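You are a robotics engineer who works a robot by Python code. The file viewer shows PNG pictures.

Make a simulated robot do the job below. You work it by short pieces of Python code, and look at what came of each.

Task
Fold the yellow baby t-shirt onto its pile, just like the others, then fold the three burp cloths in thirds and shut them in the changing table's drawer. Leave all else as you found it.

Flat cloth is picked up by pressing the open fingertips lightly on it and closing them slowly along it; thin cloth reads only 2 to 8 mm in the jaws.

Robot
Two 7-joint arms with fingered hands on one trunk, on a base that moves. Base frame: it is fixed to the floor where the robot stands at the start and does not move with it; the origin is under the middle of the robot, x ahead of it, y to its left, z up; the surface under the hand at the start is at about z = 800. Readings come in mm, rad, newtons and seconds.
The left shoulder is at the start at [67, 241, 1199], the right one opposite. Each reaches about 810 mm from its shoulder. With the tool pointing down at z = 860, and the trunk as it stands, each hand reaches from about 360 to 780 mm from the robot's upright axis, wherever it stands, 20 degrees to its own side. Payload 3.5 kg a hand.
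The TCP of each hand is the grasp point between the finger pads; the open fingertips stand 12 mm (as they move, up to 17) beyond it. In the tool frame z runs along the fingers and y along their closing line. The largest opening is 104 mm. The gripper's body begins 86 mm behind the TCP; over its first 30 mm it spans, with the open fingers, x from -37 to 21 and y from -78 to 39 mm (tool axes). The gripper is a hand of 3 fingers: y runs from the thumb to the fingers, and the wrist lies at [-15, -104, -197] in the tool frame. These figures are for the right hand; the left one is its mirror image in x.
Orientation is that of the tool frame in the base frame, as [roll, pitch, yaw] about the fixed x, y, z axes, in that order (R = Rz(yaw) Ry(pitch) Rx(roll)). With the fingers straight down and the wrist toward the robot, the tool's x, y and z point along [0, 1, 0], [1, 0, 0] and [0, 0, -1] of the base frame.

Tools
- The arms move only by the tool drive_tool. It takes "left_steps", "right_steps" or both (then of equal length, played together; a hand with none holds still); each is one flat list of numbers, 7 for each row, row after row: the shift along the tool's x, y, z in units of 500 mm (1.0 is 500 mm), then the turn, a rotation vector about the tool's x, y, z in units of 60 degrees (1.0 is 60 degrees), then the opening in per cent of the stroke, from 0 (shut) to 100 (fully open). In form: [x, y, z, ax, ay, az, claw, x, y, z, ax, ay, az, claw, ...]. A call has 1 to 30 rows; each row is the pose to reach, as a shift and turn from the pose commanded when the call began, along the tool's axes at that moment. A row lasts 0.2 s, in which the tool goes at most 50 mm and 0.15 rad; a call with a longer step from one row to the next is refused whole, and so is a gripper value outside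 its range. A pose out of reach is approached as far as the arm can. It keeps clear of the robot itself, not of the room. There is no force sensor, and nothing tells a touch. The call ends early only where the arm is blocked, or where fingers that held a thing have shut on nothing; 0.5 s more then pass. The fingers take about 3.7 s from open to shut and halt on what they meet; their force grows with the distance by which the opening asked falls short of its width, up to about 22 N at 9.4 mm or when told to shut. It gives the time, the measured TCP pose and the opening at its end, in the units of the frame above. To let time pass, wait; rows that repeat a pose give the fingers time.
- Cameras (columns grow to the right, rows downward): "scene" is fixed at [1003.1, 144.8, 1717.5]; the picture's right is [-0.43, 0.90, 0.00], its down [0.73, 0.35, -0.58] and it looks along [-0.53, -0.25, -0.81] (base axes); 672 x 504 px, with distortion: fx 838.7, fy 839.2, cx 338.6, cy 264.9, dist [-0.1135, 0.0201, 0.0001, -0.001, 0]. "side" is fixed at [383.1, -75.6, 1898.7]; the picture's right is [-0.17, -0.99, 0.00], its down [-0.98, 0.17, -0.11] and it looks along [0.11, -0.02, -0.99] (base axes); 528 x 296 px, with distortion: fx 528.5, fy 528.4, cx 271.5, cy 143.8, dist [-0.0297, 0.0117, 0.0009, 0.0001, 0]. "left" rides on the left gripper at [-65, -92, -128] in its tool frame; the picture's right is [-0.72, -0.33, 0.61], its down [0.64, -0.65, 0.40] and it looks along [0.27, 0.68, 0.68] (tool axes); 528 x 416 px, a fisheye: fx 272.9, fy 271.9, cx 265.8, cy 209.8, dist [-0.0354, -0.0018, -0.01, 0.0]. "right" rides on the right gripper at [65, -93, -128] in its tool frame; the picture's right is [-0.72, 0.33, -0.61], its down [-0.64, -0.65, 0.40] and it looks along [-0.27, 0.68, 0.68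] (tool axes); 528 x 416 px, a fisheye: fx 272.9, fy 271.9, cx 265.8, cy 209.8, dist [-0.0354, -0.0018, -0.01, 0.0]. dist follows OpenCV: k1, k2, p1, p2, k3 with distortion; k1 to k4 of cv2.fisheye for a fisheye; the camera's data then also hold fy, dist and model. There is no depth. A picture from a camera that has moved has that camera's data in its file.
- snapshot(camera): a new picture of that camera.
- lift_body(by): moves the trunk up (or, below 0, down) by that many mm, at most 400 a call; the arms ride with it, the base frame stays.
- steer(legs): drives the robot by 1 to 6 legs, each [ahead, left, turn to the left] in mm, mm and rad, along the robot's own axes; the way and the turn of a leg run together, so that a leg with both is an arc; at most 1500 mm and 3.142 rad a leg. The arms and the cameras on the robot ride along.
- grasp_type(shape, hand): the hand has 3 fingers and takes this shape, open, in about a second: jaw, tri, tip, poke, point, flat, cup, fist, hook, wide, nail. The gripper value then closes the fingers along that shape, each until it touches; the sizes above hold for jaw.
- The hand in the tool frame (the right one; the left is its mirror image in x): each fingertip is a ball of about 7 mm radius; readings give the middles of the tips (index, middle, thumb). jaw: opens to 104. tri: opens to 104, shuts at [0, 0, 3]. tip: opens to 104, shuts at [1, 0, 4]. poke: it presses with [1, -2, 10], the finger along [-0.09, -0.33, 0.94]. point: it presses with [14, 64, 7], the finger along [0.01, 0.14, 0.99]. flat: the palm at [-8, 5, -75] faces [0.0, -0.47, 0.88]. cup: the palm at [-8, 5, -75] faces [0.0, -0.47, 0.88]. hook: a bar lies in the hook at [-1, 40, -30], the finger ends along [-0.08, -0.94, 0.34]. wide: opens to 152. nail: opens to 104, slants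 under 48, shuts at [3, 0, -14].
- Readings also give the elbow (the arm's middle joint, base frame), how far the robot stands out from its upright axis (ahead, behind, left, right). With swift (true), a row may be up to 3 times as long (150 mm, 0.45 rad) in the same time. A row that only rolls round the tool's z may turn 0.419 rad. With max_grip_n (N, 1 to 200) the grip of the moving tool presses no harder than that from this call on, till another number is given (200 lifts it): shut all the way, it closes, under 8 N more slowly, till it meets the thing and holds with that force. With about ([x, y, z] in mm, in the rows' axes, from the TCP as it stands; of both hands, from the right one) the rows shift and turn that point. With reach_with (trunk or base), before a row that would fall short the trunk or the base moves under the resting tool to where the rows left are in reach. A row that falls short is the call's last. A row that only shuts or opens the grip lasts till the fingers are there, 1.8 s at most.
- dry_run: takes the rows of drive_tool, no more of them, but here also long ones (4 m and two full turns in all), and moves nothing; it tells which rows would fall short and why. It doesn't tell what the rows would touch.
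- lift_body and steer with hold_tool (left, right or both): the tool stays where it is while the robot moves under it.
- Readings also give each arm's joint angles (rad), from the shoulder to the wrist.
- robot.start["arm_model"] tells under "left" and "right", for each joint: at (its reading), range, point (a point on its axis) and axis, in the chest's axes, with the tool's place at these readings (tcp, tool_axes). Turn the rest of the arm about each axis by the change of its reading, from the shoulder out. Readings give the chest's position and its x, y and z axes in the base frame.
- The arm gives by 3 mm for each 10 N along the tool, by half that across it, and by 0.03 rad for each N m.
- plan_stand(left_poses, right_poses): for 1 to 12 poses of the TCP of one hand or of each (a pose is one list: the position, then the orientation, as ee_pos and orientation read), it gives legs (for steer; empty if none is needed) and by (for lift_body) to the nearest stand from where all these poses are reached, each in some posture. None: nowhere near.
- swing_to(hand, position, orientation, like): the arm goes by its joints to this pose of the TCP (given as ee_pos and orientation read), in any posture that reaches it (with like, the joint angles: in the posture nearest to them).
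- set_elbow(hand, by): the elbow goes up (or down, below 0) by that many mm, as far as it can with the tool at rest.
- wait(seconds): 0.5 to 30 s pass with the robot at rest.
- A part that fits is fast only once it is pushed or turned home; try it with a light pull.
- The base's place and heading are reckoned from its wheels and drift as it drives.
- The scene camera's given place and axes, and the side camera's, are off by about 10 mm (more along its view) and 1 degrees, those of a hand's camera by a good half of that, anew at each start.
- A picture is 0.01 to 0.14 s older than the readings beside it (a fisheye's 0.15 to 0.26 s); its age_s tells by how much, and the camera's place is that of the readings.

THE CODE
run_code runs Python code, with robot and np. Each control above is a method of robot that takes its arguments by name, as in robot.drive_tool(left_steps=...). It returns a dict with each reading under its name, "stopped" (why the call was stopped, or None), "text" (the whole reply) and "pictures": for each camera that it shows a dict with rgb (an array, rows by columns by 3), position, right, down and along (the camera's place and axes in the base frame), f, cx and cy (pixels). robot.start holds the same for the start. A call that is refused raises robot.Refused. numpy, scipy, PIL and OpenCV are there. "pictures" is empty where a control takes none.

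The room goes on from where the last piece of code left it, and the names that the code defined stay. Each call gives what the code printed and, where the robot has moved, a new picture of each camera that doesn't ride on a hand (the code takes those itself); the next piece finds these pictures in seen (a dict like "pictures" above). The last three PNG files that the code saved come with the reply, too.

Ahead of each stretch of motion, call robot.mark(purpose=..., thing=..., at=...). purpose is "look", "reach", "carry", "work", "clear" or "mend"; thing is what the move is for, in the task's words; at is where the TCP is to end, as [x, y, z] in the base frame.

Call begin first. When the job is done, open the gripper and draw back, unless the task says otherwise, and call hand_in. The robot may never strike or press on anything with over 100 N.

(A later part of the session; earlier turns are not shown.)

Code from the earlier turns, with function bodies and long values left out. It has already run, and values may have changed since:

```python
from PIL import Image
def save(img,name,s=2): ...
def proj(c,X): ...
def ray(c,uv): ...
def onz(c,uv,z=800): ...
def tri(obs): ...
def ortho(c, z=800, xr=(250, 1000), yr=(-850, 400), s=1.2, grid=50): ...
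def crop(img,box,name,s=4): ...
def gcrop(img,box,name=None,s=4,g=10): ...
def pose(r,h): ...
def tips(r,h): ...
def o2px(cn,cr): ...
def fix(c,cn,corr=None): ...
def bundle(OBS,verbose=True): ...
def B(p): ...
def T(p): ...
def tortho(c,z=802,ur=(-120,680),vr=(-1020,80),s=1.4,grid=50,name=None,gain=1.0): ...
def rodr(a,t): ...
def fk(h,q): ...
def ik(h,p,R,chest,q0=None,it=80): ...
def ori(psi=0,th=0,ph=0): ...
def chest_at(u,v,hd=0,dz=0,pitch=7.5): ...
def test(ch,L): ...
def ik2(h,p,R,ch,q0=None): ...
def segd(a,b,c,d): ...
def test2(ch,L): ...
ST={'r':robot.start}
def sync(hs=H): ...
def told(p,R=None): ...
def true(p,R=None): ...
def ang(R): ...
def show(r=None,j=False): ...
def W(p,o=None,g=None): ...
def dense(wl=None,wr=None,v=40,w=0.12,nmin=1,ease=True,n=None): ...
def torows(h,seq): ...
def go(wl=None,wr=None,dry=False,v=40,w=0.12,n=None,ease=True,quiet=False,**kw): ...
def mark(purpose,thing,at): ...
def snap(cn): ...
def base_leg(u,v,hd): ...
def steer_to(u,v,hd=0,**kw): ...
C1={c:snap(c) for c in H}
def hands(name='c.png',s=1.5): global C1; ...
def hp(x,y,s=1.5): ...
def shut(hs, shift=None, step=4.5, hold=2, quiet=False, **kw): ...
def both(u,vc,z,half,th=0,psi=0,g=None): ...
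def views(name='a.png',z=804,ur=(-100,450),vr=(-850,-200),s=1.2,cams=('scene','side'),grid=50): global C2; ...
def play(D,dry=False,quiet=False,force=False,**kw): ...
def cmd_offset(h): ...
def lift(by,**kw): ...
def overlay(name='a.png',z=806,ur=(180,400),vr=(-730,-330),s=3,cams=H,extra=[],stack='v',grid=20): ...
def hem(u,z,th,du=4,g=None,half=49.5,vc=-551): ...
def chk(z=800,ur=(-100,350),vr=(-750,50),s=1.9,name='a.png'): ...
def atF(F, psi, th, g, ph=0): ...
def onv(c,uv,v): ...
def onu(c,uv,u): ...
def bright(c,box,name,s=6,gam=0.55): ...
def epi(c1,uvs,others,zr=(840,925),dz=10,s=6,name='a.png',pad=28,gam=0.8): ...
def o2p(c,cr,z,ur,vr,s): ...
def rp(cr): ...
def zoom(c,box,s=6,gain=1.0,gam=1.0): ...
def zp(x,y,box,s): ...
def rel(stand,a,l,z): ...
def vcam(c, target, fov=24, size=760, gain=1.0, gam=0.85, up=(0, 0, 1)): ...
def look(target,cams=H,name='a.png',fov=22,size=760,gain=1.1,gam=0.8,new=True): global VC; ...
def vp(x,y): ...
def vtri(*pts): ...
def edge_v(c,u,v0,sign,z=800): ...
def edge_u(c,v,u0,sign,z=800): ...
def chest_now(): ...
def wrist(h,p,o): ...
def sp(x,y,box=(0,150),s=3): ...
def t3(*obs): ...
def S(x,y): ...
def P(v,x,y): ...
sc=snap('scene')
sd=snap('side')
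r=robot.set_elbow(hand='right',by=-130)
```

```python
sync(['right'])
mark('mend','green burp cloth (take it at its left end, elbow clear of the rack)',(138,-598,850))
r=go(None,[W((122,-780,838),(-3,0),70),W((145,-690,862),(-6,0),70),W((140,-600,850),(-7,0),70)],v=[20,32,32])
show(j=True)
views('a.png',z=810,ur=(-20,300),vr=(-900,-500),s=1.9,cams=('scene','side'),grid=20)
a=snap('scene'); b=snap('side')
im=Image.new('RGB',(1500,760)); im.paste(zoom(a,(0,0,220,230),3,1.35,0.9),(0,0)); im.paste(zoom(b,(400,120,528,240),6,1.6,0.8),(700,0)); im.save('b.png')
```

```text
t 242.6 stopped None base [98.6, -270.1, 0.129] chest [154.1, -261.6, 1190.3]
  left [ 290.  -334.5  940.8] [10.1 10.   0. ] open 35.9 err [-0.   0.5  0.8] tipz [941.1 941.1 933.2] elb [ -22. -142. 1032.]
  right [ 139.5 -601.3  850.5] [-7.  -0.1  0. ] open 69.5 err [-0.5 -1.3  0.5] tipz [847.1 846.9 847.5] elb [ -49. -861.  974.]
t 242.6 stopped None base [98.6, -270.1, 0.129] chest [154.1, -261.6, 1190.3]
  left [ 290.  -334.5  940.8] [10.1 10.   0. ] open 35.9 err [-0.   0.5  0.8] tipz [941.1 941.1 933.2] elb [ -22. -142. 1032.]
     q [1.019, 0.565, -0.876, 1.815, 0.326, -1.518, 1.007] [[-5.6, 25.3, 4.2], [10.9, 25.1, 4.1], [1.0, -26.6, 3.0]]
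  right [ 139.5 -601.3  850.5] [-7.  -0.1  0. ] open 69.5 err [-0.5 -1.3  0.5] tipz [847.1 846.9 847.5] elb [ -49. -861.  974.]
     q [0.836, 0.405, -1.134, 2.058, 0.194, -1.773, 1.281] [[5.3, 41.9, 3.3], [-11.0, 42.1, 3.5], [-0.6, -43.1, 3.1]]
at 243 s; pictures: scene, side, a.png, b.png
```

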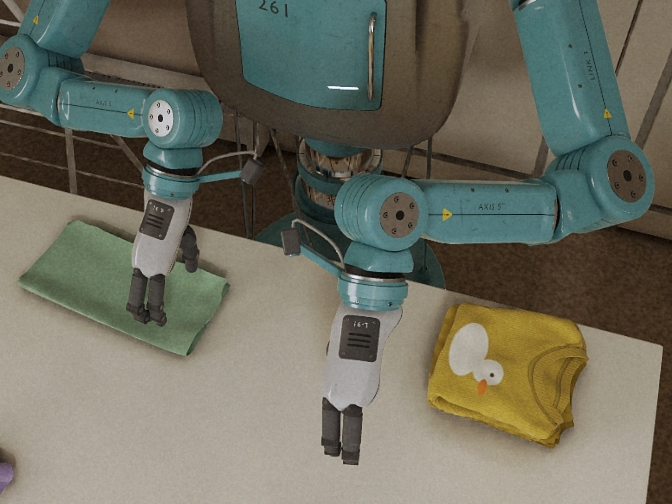

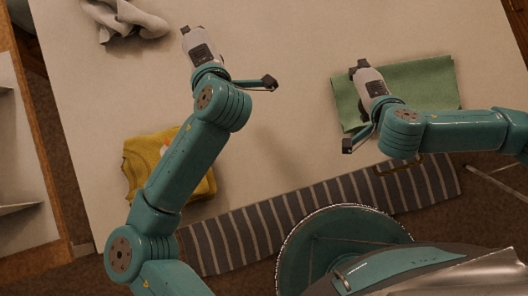

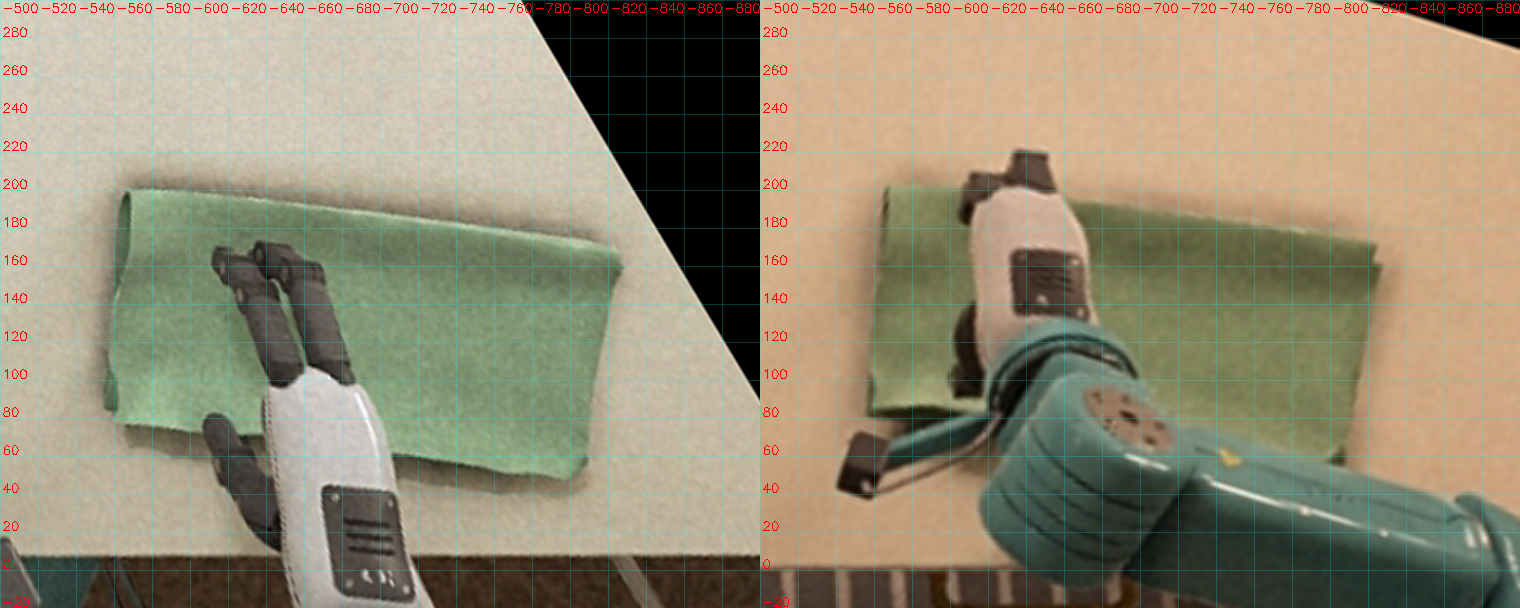

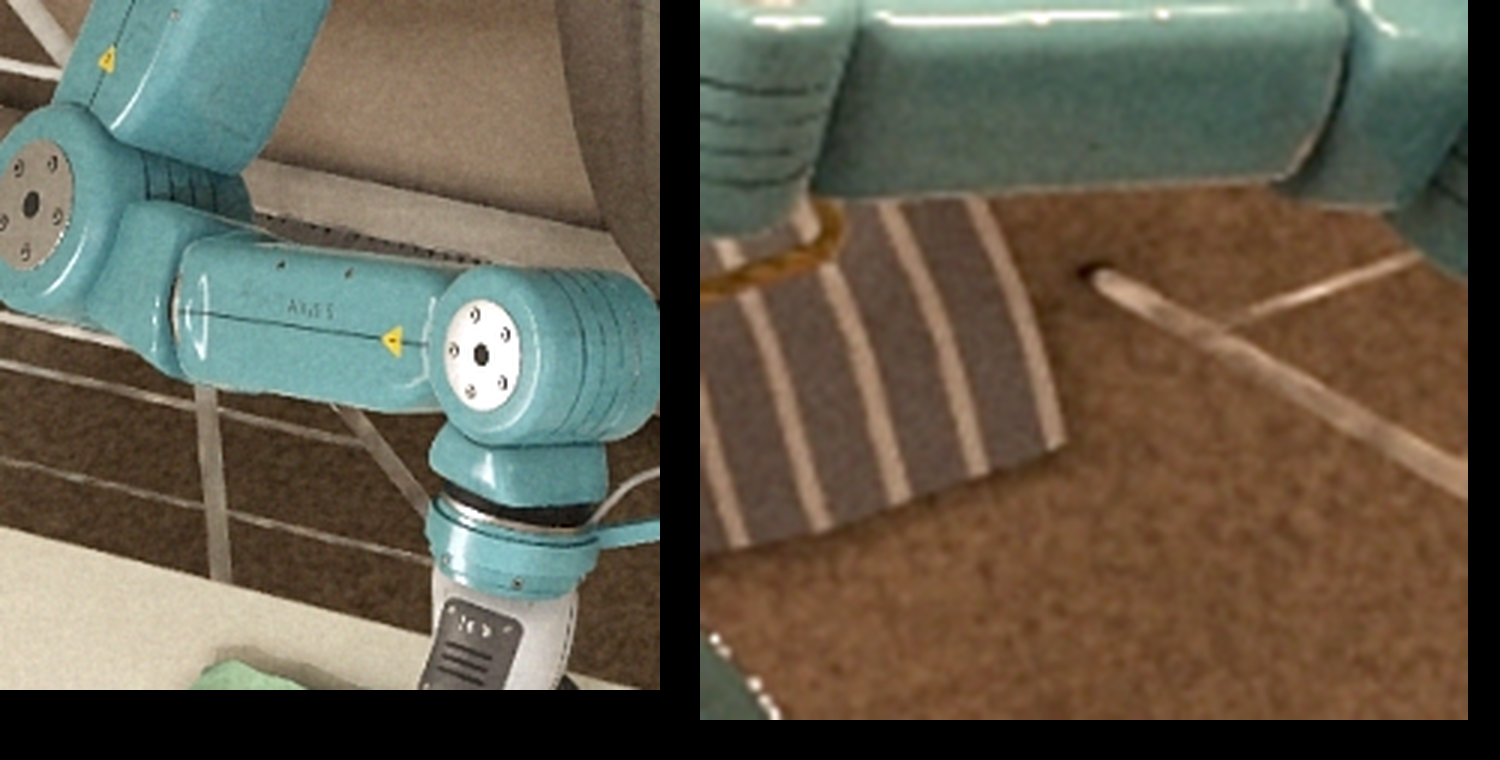

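```python
mark('carry','green burp cloth (slide aside)',(86,-668,814))
go(None,[W((139,-602,826),(-7,0),70),W((139,-602,814.5),(-7,0),70)],v=[18,9])
go(None,[W((86,-668,814),(2,0),70)],v=20)
mark('clear','green burp cloth',(130,-640,890))
go(None,[W((88,-667,845),(2,0),70),W((135,-630,895),(2,4),55)],v=[20,35])
views('a.png',z=810,ur=(-20,300),vr=(-950,-550),s=1.9,cams=('scene','side'),grid=20)
s0=robot.start['pictures']
b=snap('side')
im=Image.new('RGB',(1560,730)); im.paste(zoom(s0['side'],(400,120,528,240),6,1.6,0.8),(0,0)); im.paste(zoom(b,(400,120,528,240),6,1.6,0.8),(780,0)); im.save('b.png')
```

```text
t 243.9 stopped None base [98.6, -270.1, 0.129] chest [154.0, -261.5, 1190.2]
  left [ 290.  -334.3  940.7] [10.1 10.   0. ] open 35.9 err [0.  0.7 0.7] tipz [941.  941.  933.1] elb [ -22. -142. 1032.]
  right [ 139.  -602.7  815. ] [-6.9 -0.1  0.1] open 69.5 err [-0.  -0.7  0.5] tipz [811.6 811.4 812. ] elb [ -59. -865.  967.]
t 245.4 stopped None base [98.6, -270.1, 0.129] chest [154.1, -261.5, 1189.8]
  left [ 289.9 -334.3  940.6] [10.1 10.   0. ] open 35.9 err [-0.1  0.7  0.6] tipz [940.9 940.9 933. ] elb [ -21. -142. 1031.]
  right [  85.4 -669.1  815. ] [ 1.9 -0.  -0.1] open 69.7 err [-0.6 -1.1  1. ] tipz [811.7 811.5 811.6] elb [-106. -952.  991.]
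t 247.1 stopped None base [98.6, -270.1, 0.129] chest [153.9, -261.7, 1190.4]
  left [ 289.9 -334.5  940.6] [10.1 10.   0. ] open 35.9 err [-0.1  0.5  0.6] tipz [940.9 940.9 933. ] elb [ -22. -142. 1032.]
  right [ 134.9 -630.8  895.8] [1.9 3.9 0.3] open 54.7 err [-0.1 -0.8  0.8] tipz [894.  894.  890.8] elb [ -48. -910. 1004.]
at 247 s; pictures: scene, side, a.png, b.png
```

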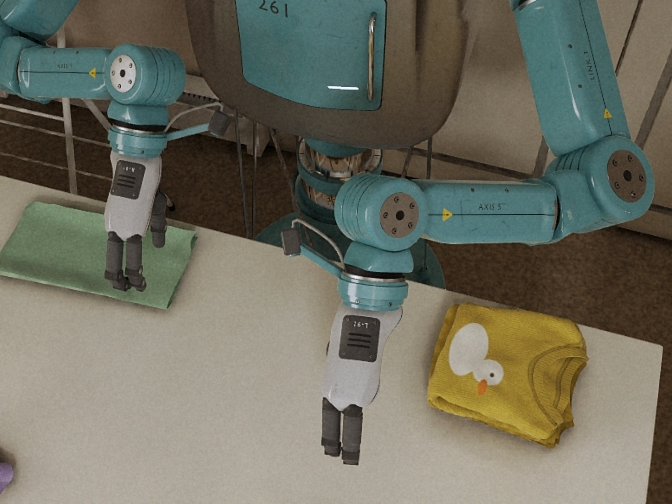

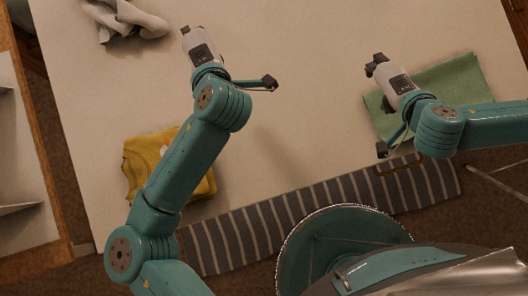

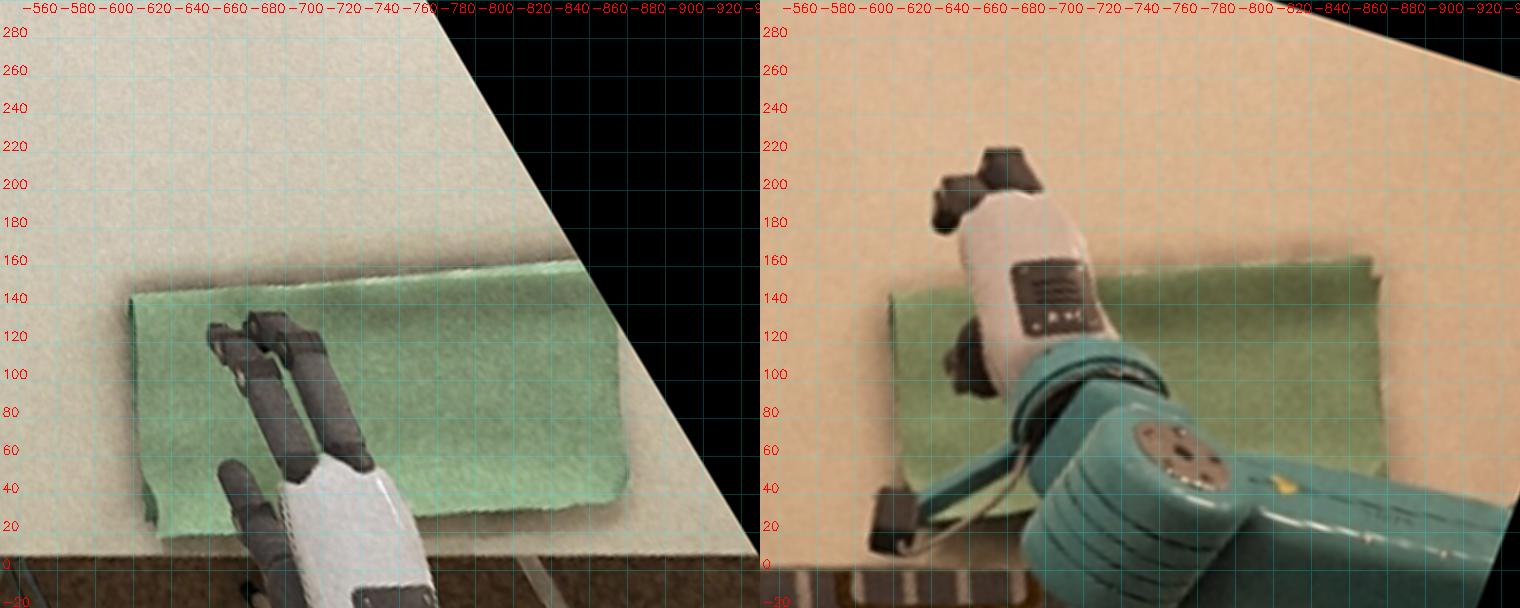

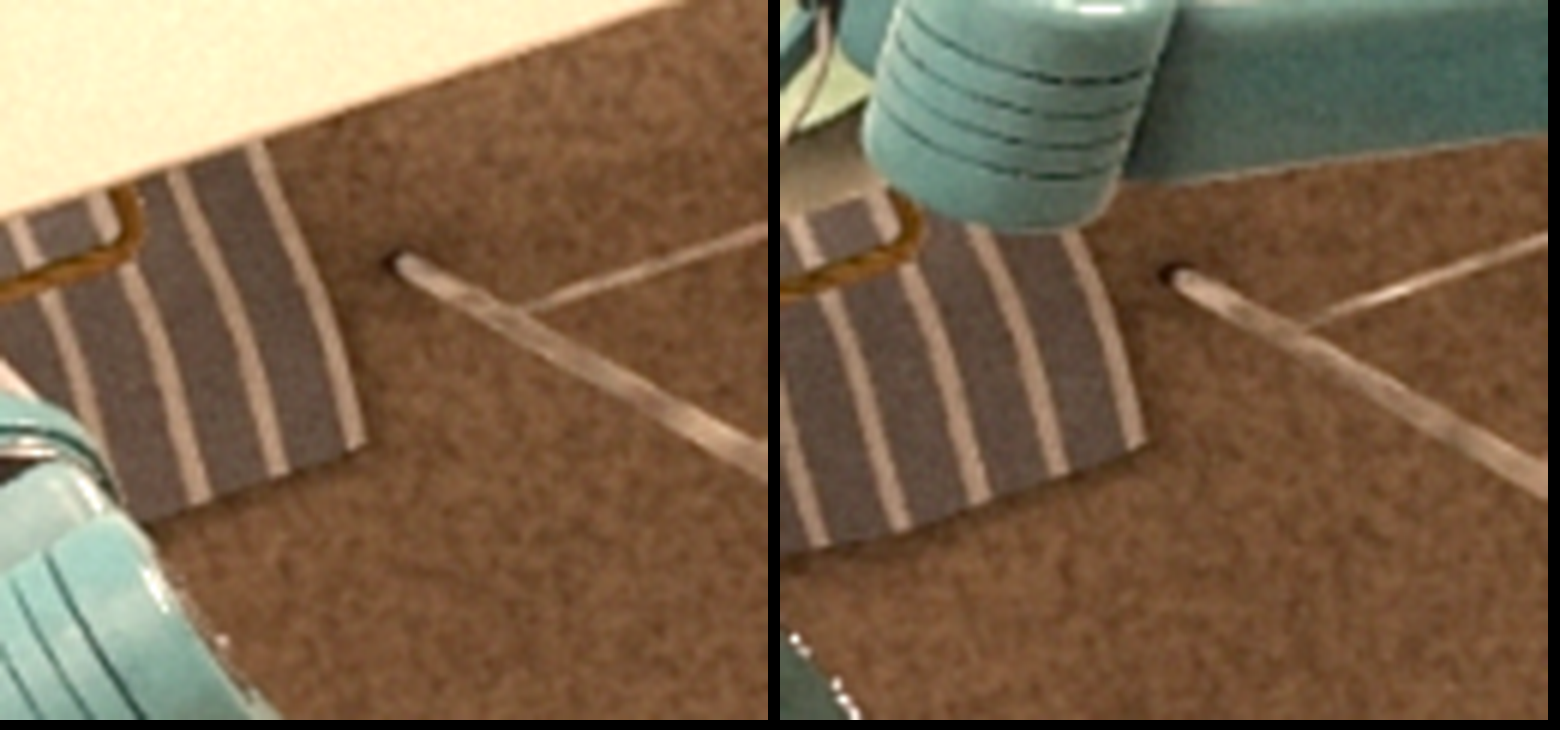

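```python
cl=snap('left'); cr=snap('right'); sd=snap('side')
a=vcam(cl,(470,-200,820),22,760,1.1,0.85)[0]; b=vcam(cr,(470,-200,820),13,760,1.0,0.95)[0]
Image.fromarray(np.hstack([a,b])).save('a.png')
zoom(sd,(60,0,200,70),10,1.5,0.9).save('b.png')
hands()
```

```text
at 247 s; pictures: a.png, b.png, c.png
```

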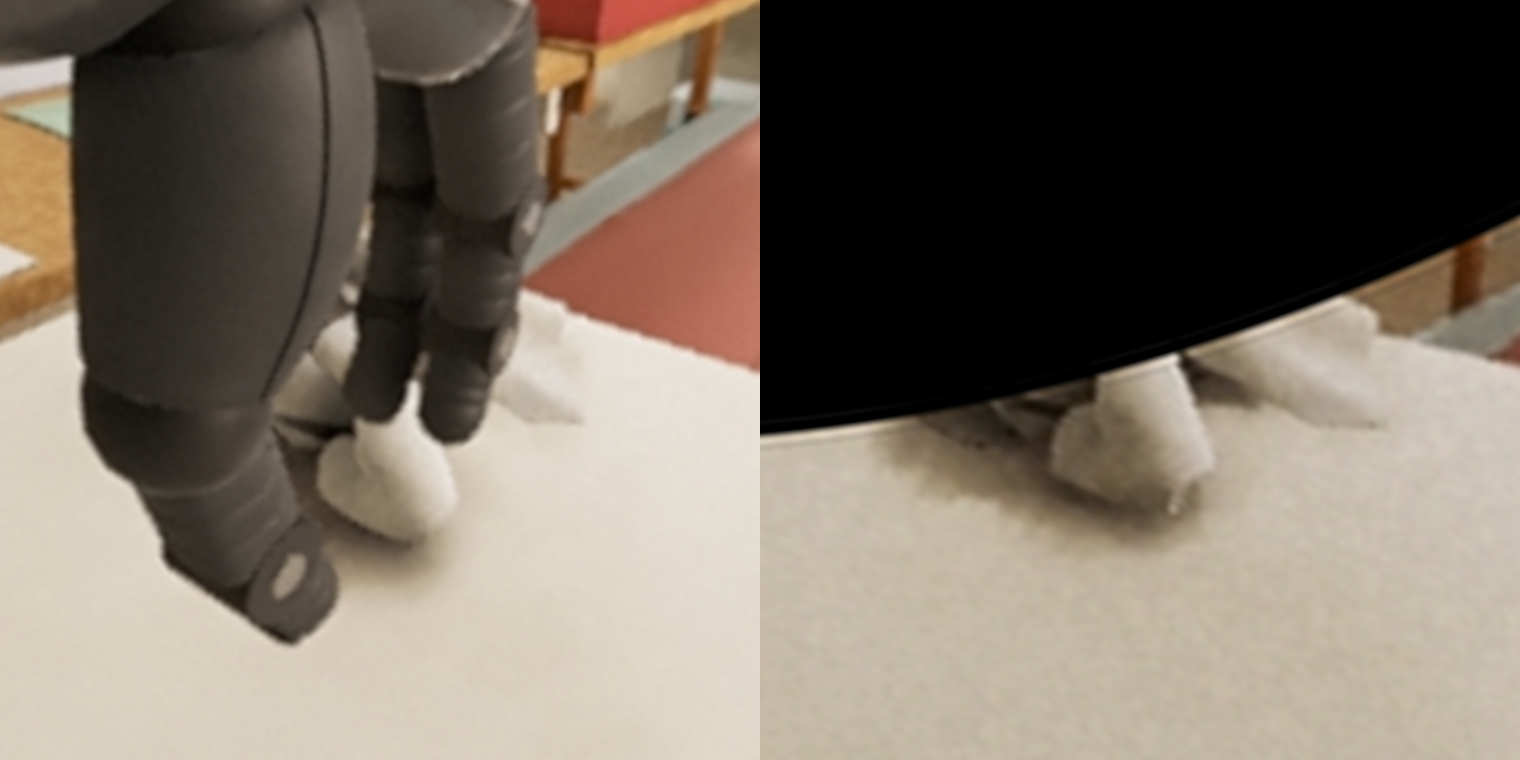

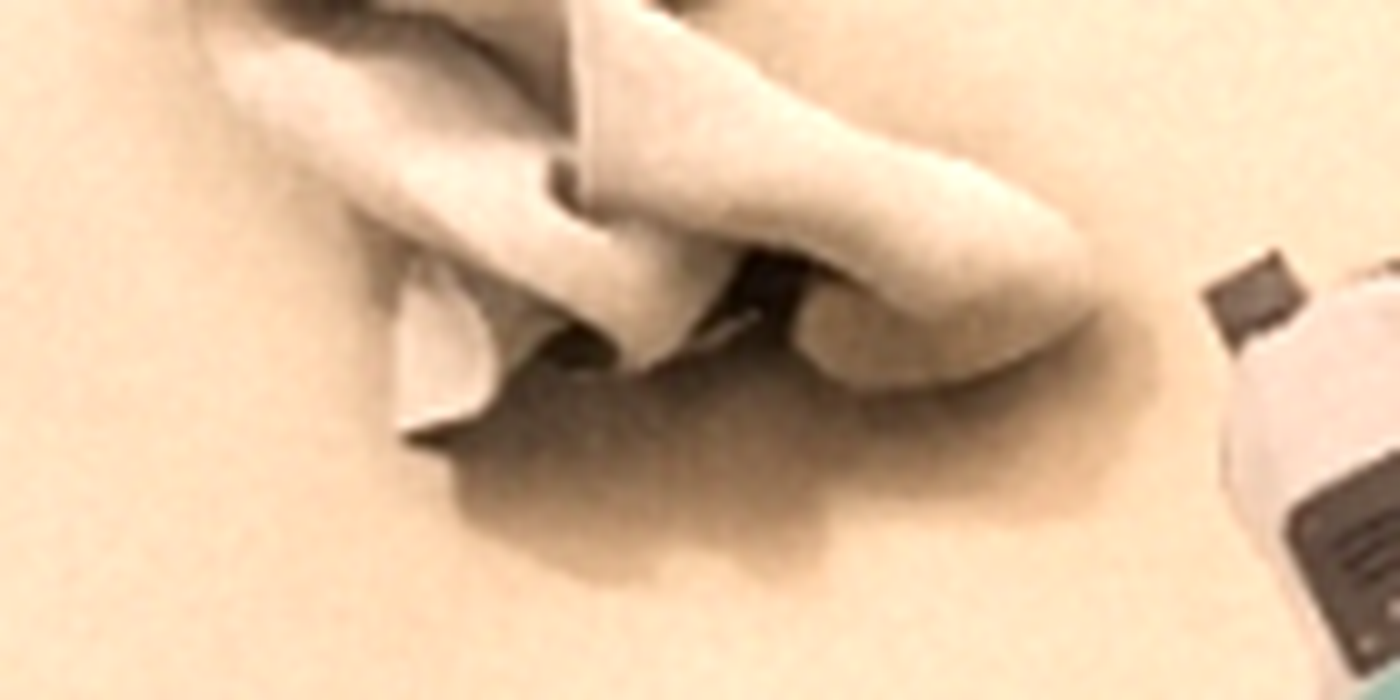

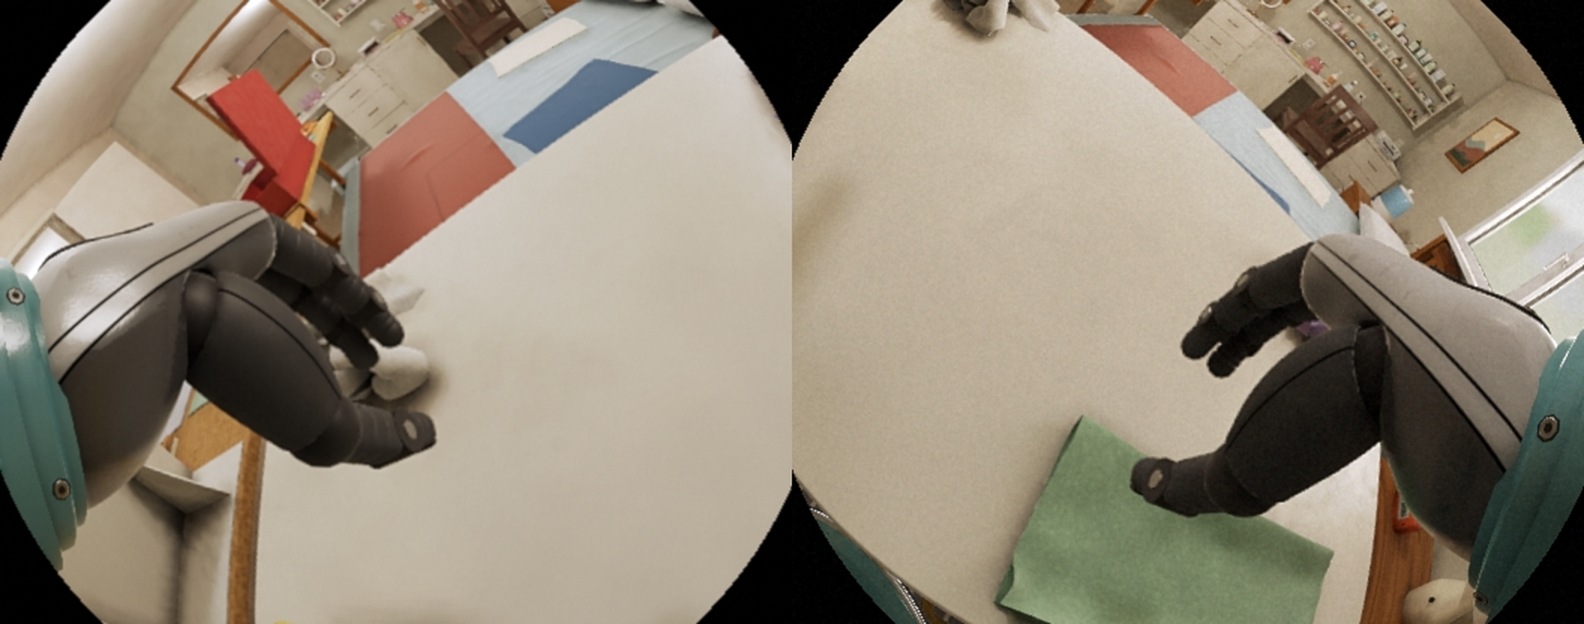

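```python
mark('reach','grey burp cloth',(355,-105,915))
go([W((320,-220,945),(2,12),36),W((355,-105,920),(-5,12),36)],[W((220,-560,925),(18,10),48),W((300,-480,940),(35,14),44)],v=42)
look((475,-195,820),fov=25,name='a.png',gain=1.0,gam=0.95)
hands()
```

```text
t 249.7 stopped None base [98.6, -270.1, 0.129] chest [154.0, -261.6, 1190.7]
  left [ 355.3 -105.2  919.4] [-4.7 12.2 -0.1] open 35.9 err [ 0.3 -0.2 -0.6] tipz [920.6 920.7 910.9] elb [ -66.  -63. 1075.]
  right [ 300.2 -480.8  940.3] [34.9 14.2  0.1] open 44.4 err [ 0.2 -0.8  0.3] tipz [943.8 943.6 930.8] elb [  28. -806. 1057.]
at 250 s; pictures: scene, side, a.png, c.png
```

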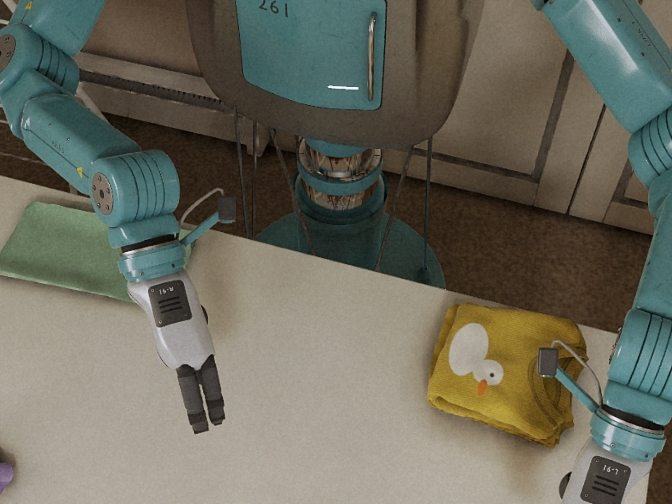

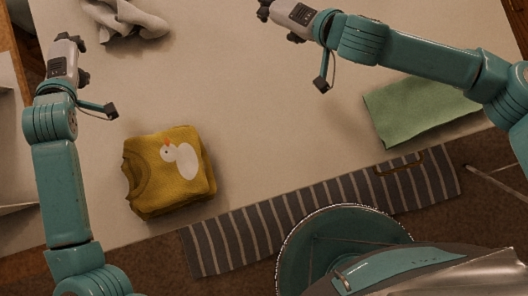

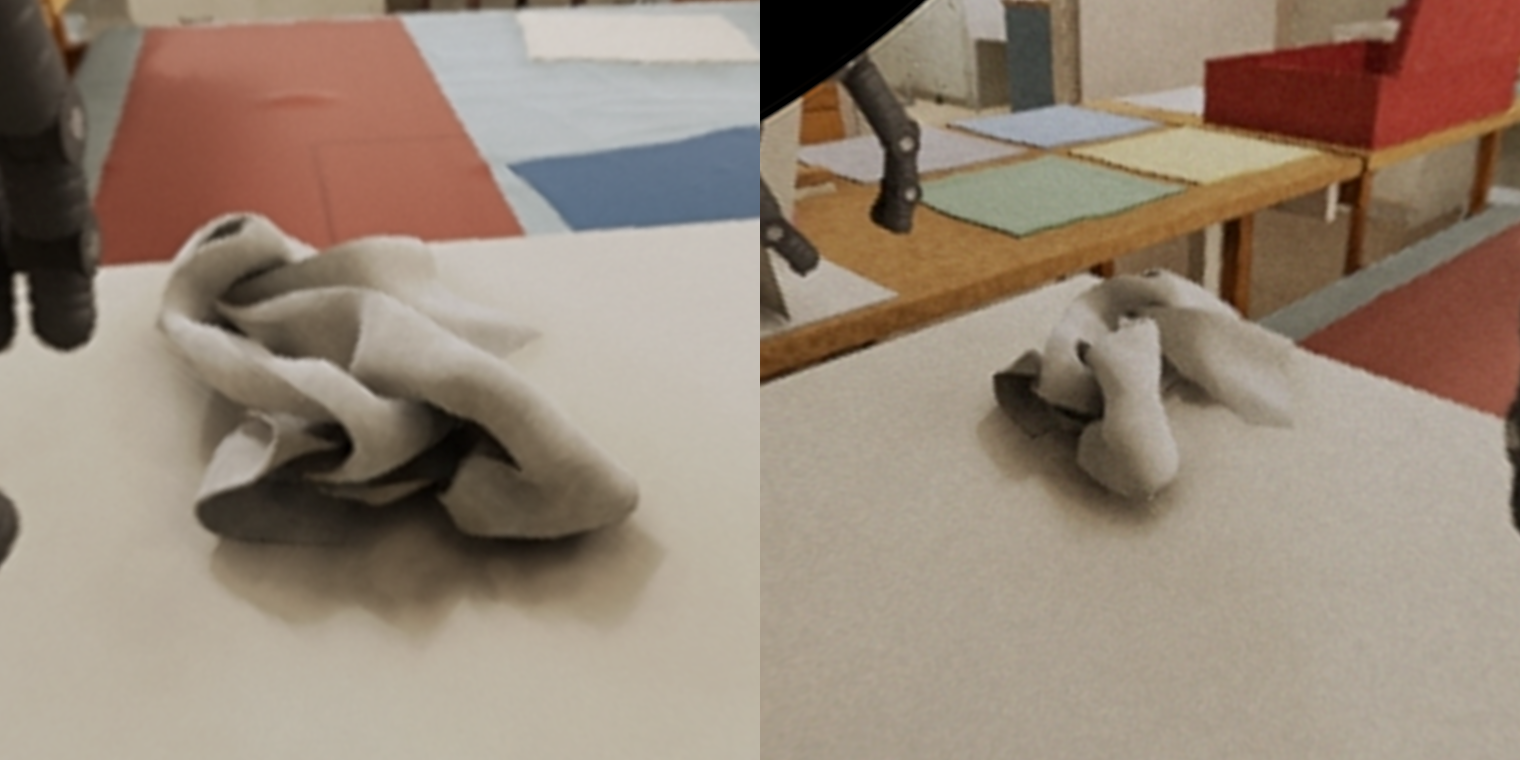

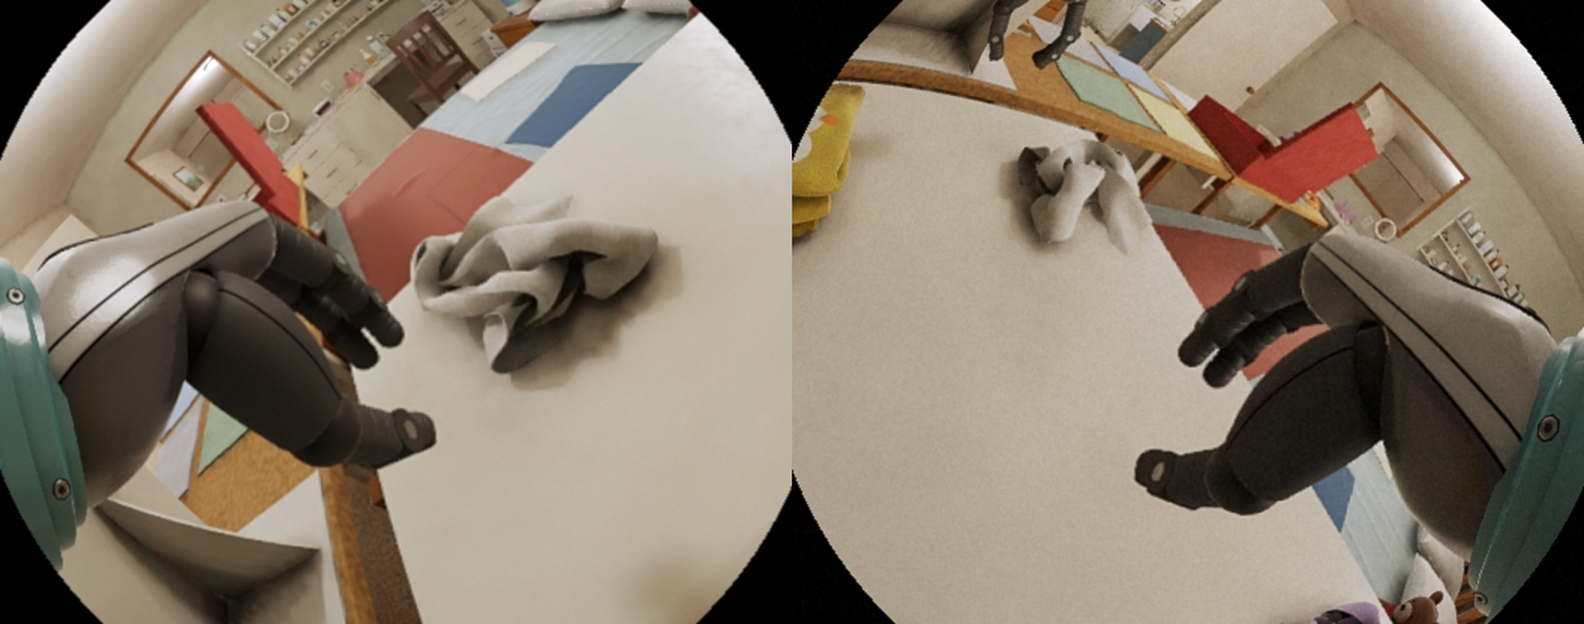

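```python
for nm,a,b in [('far corner',(541,332),(1295,428)),('loop',(197,505),(993,378)),('roll tip',(637,497),(1165,490)),('pt',(440,497),(1080,440)),('top corner',(356,372),(1085,350))]:
    print(nm,vtri(a,b))
cl=snap('left'); cr=snap('right')
a=vcam(cl,(425,-195,820),17,1000,1.25,0.62)[0]; Image.fromarray(a).save('a.png')
b=vcam(cr,(440,-200,820),12,1000,1.15,0.75)[0]; Image.fromarray(b).save('b.png')
```

```text
far corner (array([ 520.6, -276.6,  801.7]), [[0.4, 0.5], [0.4, -0.2]])
loop (array([ 419.4, -125.6,  817.9]), [[0.4, 0.6], [0.4, -0.1]])
roll tip (array([ 408.4, -275.1,  813.1]), [[-0.5, -0.7], [-0.6, 0.2]])
pt (array([ 416. , -207.5,  811.5]), [[1.0, 1.2], [1.0, -0.3]])
top corner (array([ 444.2, -182.4,  847.7]), [[0.9, 1.0], [0.8, -0.3]])
at 250 s; pictures: a.png, b.png
```

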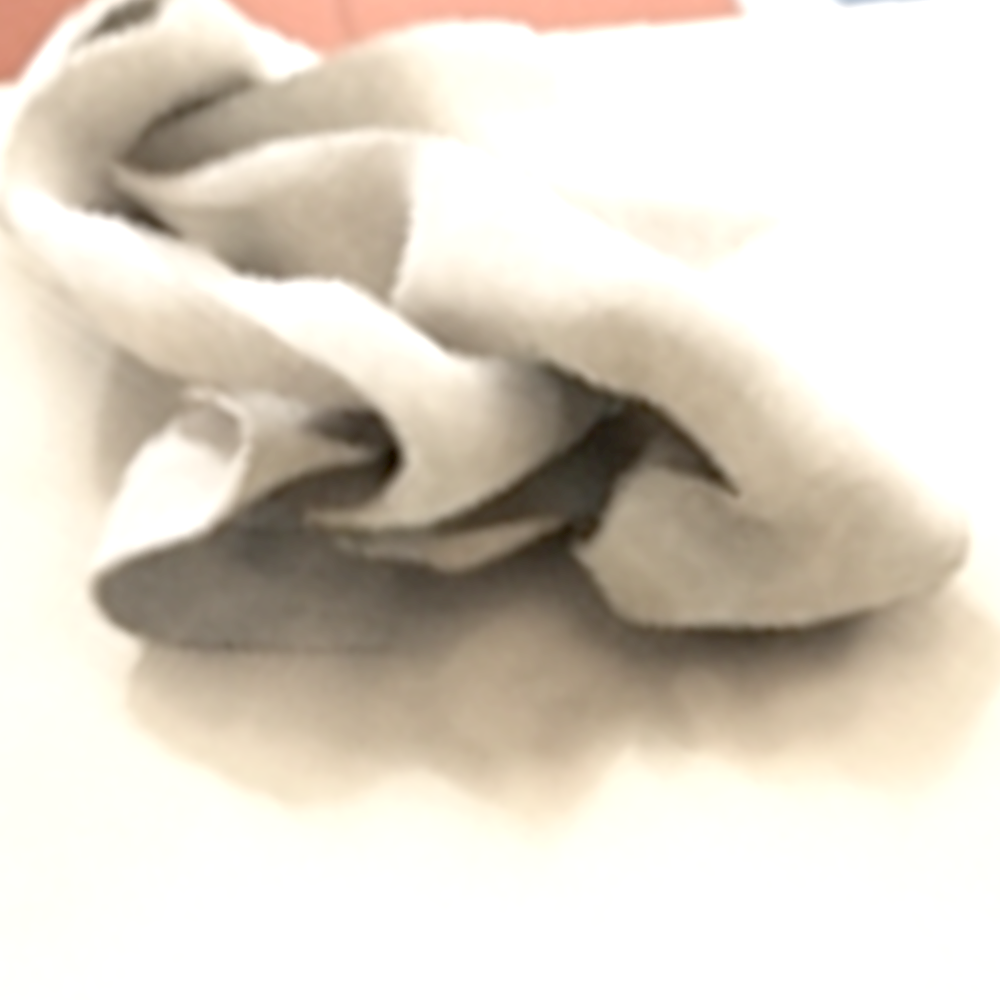

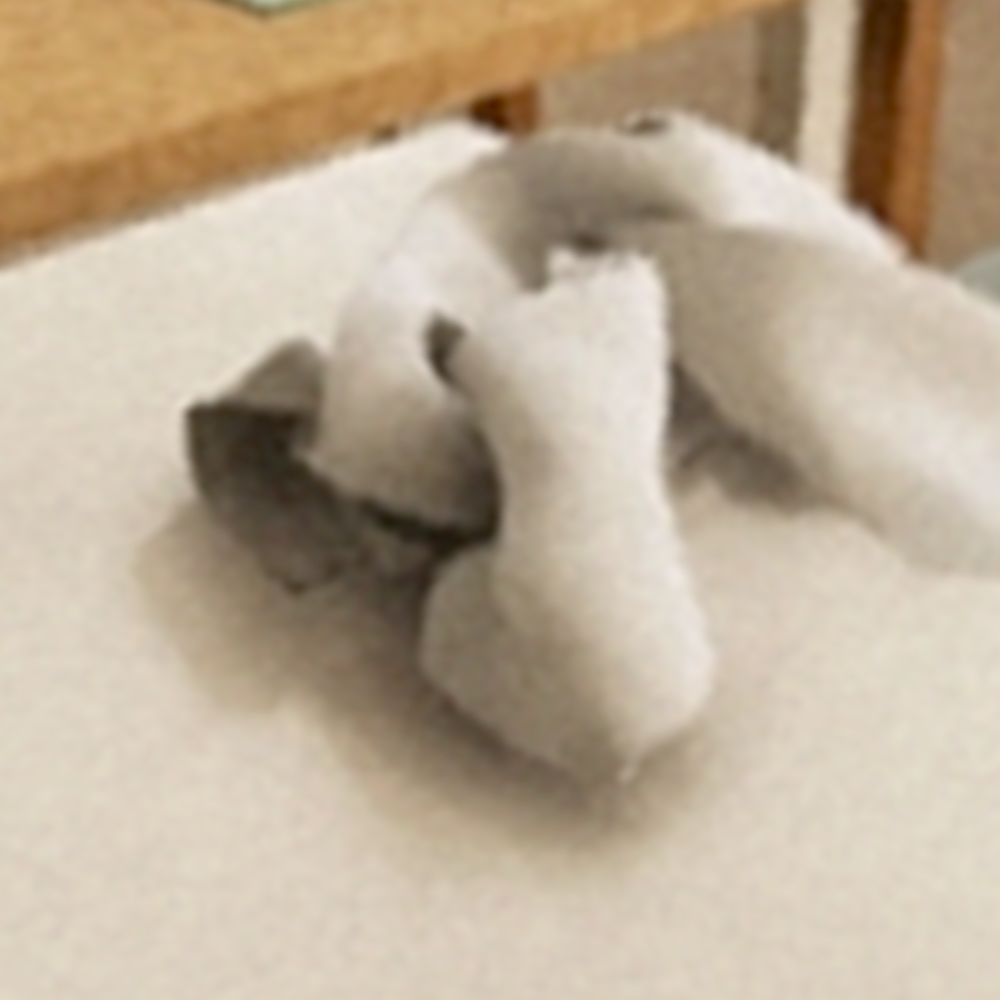

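```python
ia,va=vcam(cl,(425,-195,820),17,1000); ib,vb=vcam(cr,(440,-200,820),12,1000)
print('corner',t3(P(va,400,650),P(vb,295,590)))
print('nose',t3(P(va,95,590),P(vb,188,415)))
print('upper',t3(P(va,235,505),P(vb,290,412)))
print('top',t3(P(va,205,395),P(vb,300,342)))
print('mid pt',t3(P(va,308,517),P(vb,303,458)))
ims=[tortho(c,z=802,ur=(380,500),vr=(-240,-100),s=5,grid=20,gain=g) for c,g in [(cl,1.6),(snap('side'),2.0)]]
Image.fromarray(np.hstack(ims)).save('a.png')
for o in [(0,0,0),(0,10,0),(-20,10,0),(-45,15,0),(-45,15,15),(-70,10,25)]:
    print(o,end=' '); go([W((428,-145,813),o,30)],None,dry=True)
```

```text
corner (array([ 408.7, -174.6,  801.9]), [[0.5, 0.6], [0.5, -0.1]])
nose (array([ 419.2, -125.5,  817.6]), [[-0.3, -0.4], [-0.2, 0.1]])
upper (array([ 427.6, -150. ,  824.7]), [[-0.2, -0.3], [-0.2, 0.1]])
top (array([ 434.9, -147.5,  839.9]), [[1.5, 1.8], [1.3, -0.6]])
mid pt (array([ 422.7, -161.8,  822.1]), [[0.9, 1.1], [0.8, -0.3]])
(0, 0, 0) 5 rows: left hand would fall short: row 4, 5 (row 4: the arm is stretched; short by 16.0 mm and 0.017 rad; the last pose is in reach with the trunk moved by -150.0 mm; with reach_with the robot looks for a place from which the rows are in reach)
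(0, 10, 0) 5 rows: left hand would fall short: row 5 (row 5: the arm is stretched; short by 6.0 mm and 0.0 rad; the last pose is in reach with the trunk moved by -100.0 mm; with reach_with the robot looks for a place from which the rows are in reach)
(-20, 10, 0) 5 rows: left hand would fall short: row 4, 5 (row 4: the arm is stretched; short by 18.0 mm and 0.035 rad; the last pose is in reach with the trunk moved by -150.0 mm; with reach_with the robot looks for a place from which the rows are in reach)
(-45, 15, 0) 7 rows: left hand would fall short: row 4, 5, 6, 7 (row 4: the arm is stretched; short by 6.0 mm and 0.035 rad; the last pose is in reach with the trunk moved by -250.0 mm; with reach_with the robot looks for a place from which the rows are in reach)
(-45, 15, 15) 7 rows: left hand would fall short: row 6, 7 (row 6: the arm is stretched; short by 25.0 mm and 0.122 rad; the last pose is in reach with the trunk moved by -150.0 mm; with reach_with the robot looks for a place from which the rows are in reach)
(-70, 10, 25) 11 rows: left hand would fall short: row 7, 8, 9, 10, 11 (row 7: the arm is stretched; short by 4.0 mm and 0.035 rad; the last pose is in reach with the trunk moved by -200.0 mm; with reach_with the robot looks for a place from which the rows are in reach)
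at 250 s; pictures: scene, side, a.png
```

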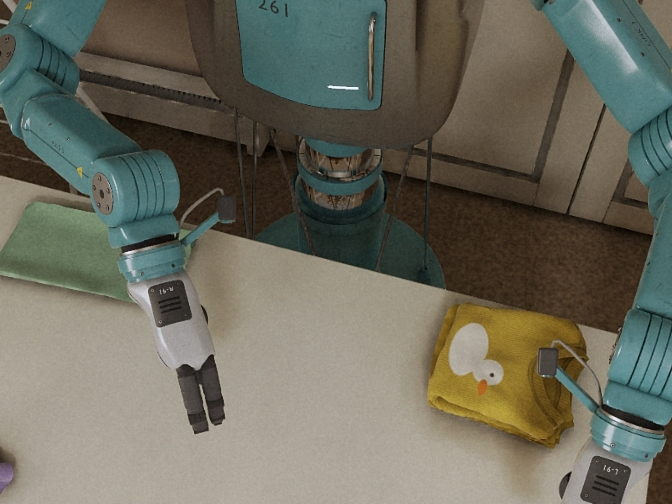

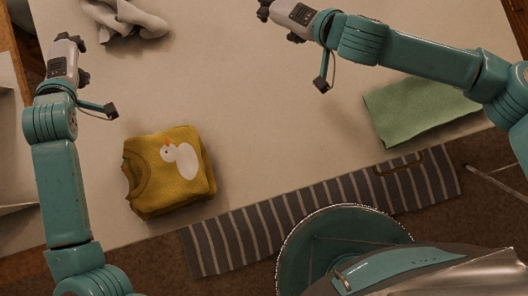

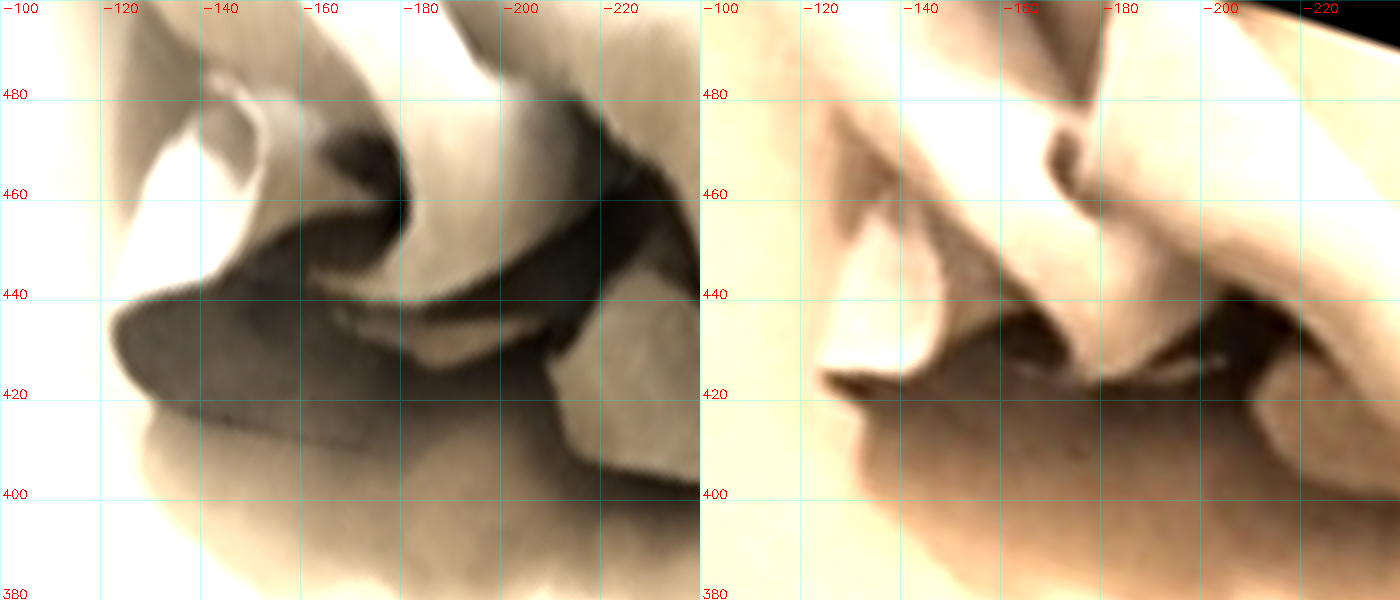

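```python
o=(0,35,0)
wl=[W((395,-132,868),(0,28),34),W((412,-139,834),o,32),W((424,-139,829),o,32)]
if go(wl+[W((430,-139,824),o,10)],None,dry=True,v=[30,22,10,10]):
    mark('reach','edge of the grey burp cloth near a corner',(424,-139,829))
    go(wl,None,v=[30,22,10])
    look((425,-145,820),fov=17,name='a.png',gain=1.15,gam=0.8)
    shut(['left'],shift={'left':(5,0,-5)})
    look((425,-145,820),fov=17,name='b.png',gain=1.15,gam=0.8)
```

```text
11 rows: every row is in reach
t 251.4 stopped None base [98.6, -270.1, 0.129] chest [154.0, -261.6, 1190.8]
  left [ 423.9 -139.4  828.8] [-0.1 34.9 -0.2] open 32.9 err [-0.1 -0.4 -0.2] tipz [838.9 839.1 813.1] elb [ -42. -136. 1012.]
  right [ 300.3 -480.9  940.3] [34.9 14.2  0.1] open 44.4 err [ 0.3 -0.9  0.3] tipz [943.8 943.6 930.8] elb [  28. -806. 1057.]
t 254.5 stopped None base [98.6, -270.1, 0.129] chest [153.9, -261.6, 1190.7]
  left [ 428.9 -139.3  824.4] [-0.1 34.9 -0.2] open 6.4 err [-0.1 -0.3  0.4] tipz [827.6 826.  823.1] elb [ -33. -141. 1018.]
  right [ 300.2 -480.9  940.3] [34.9 14.2  0.1] open 44.4 err [ 0.2 -0.9  0.3] tipz [943.8 943.6 930.8] elb [  28. -806. 1057.]
at 254 s; pictures: scene, side, a.png, b.png
```

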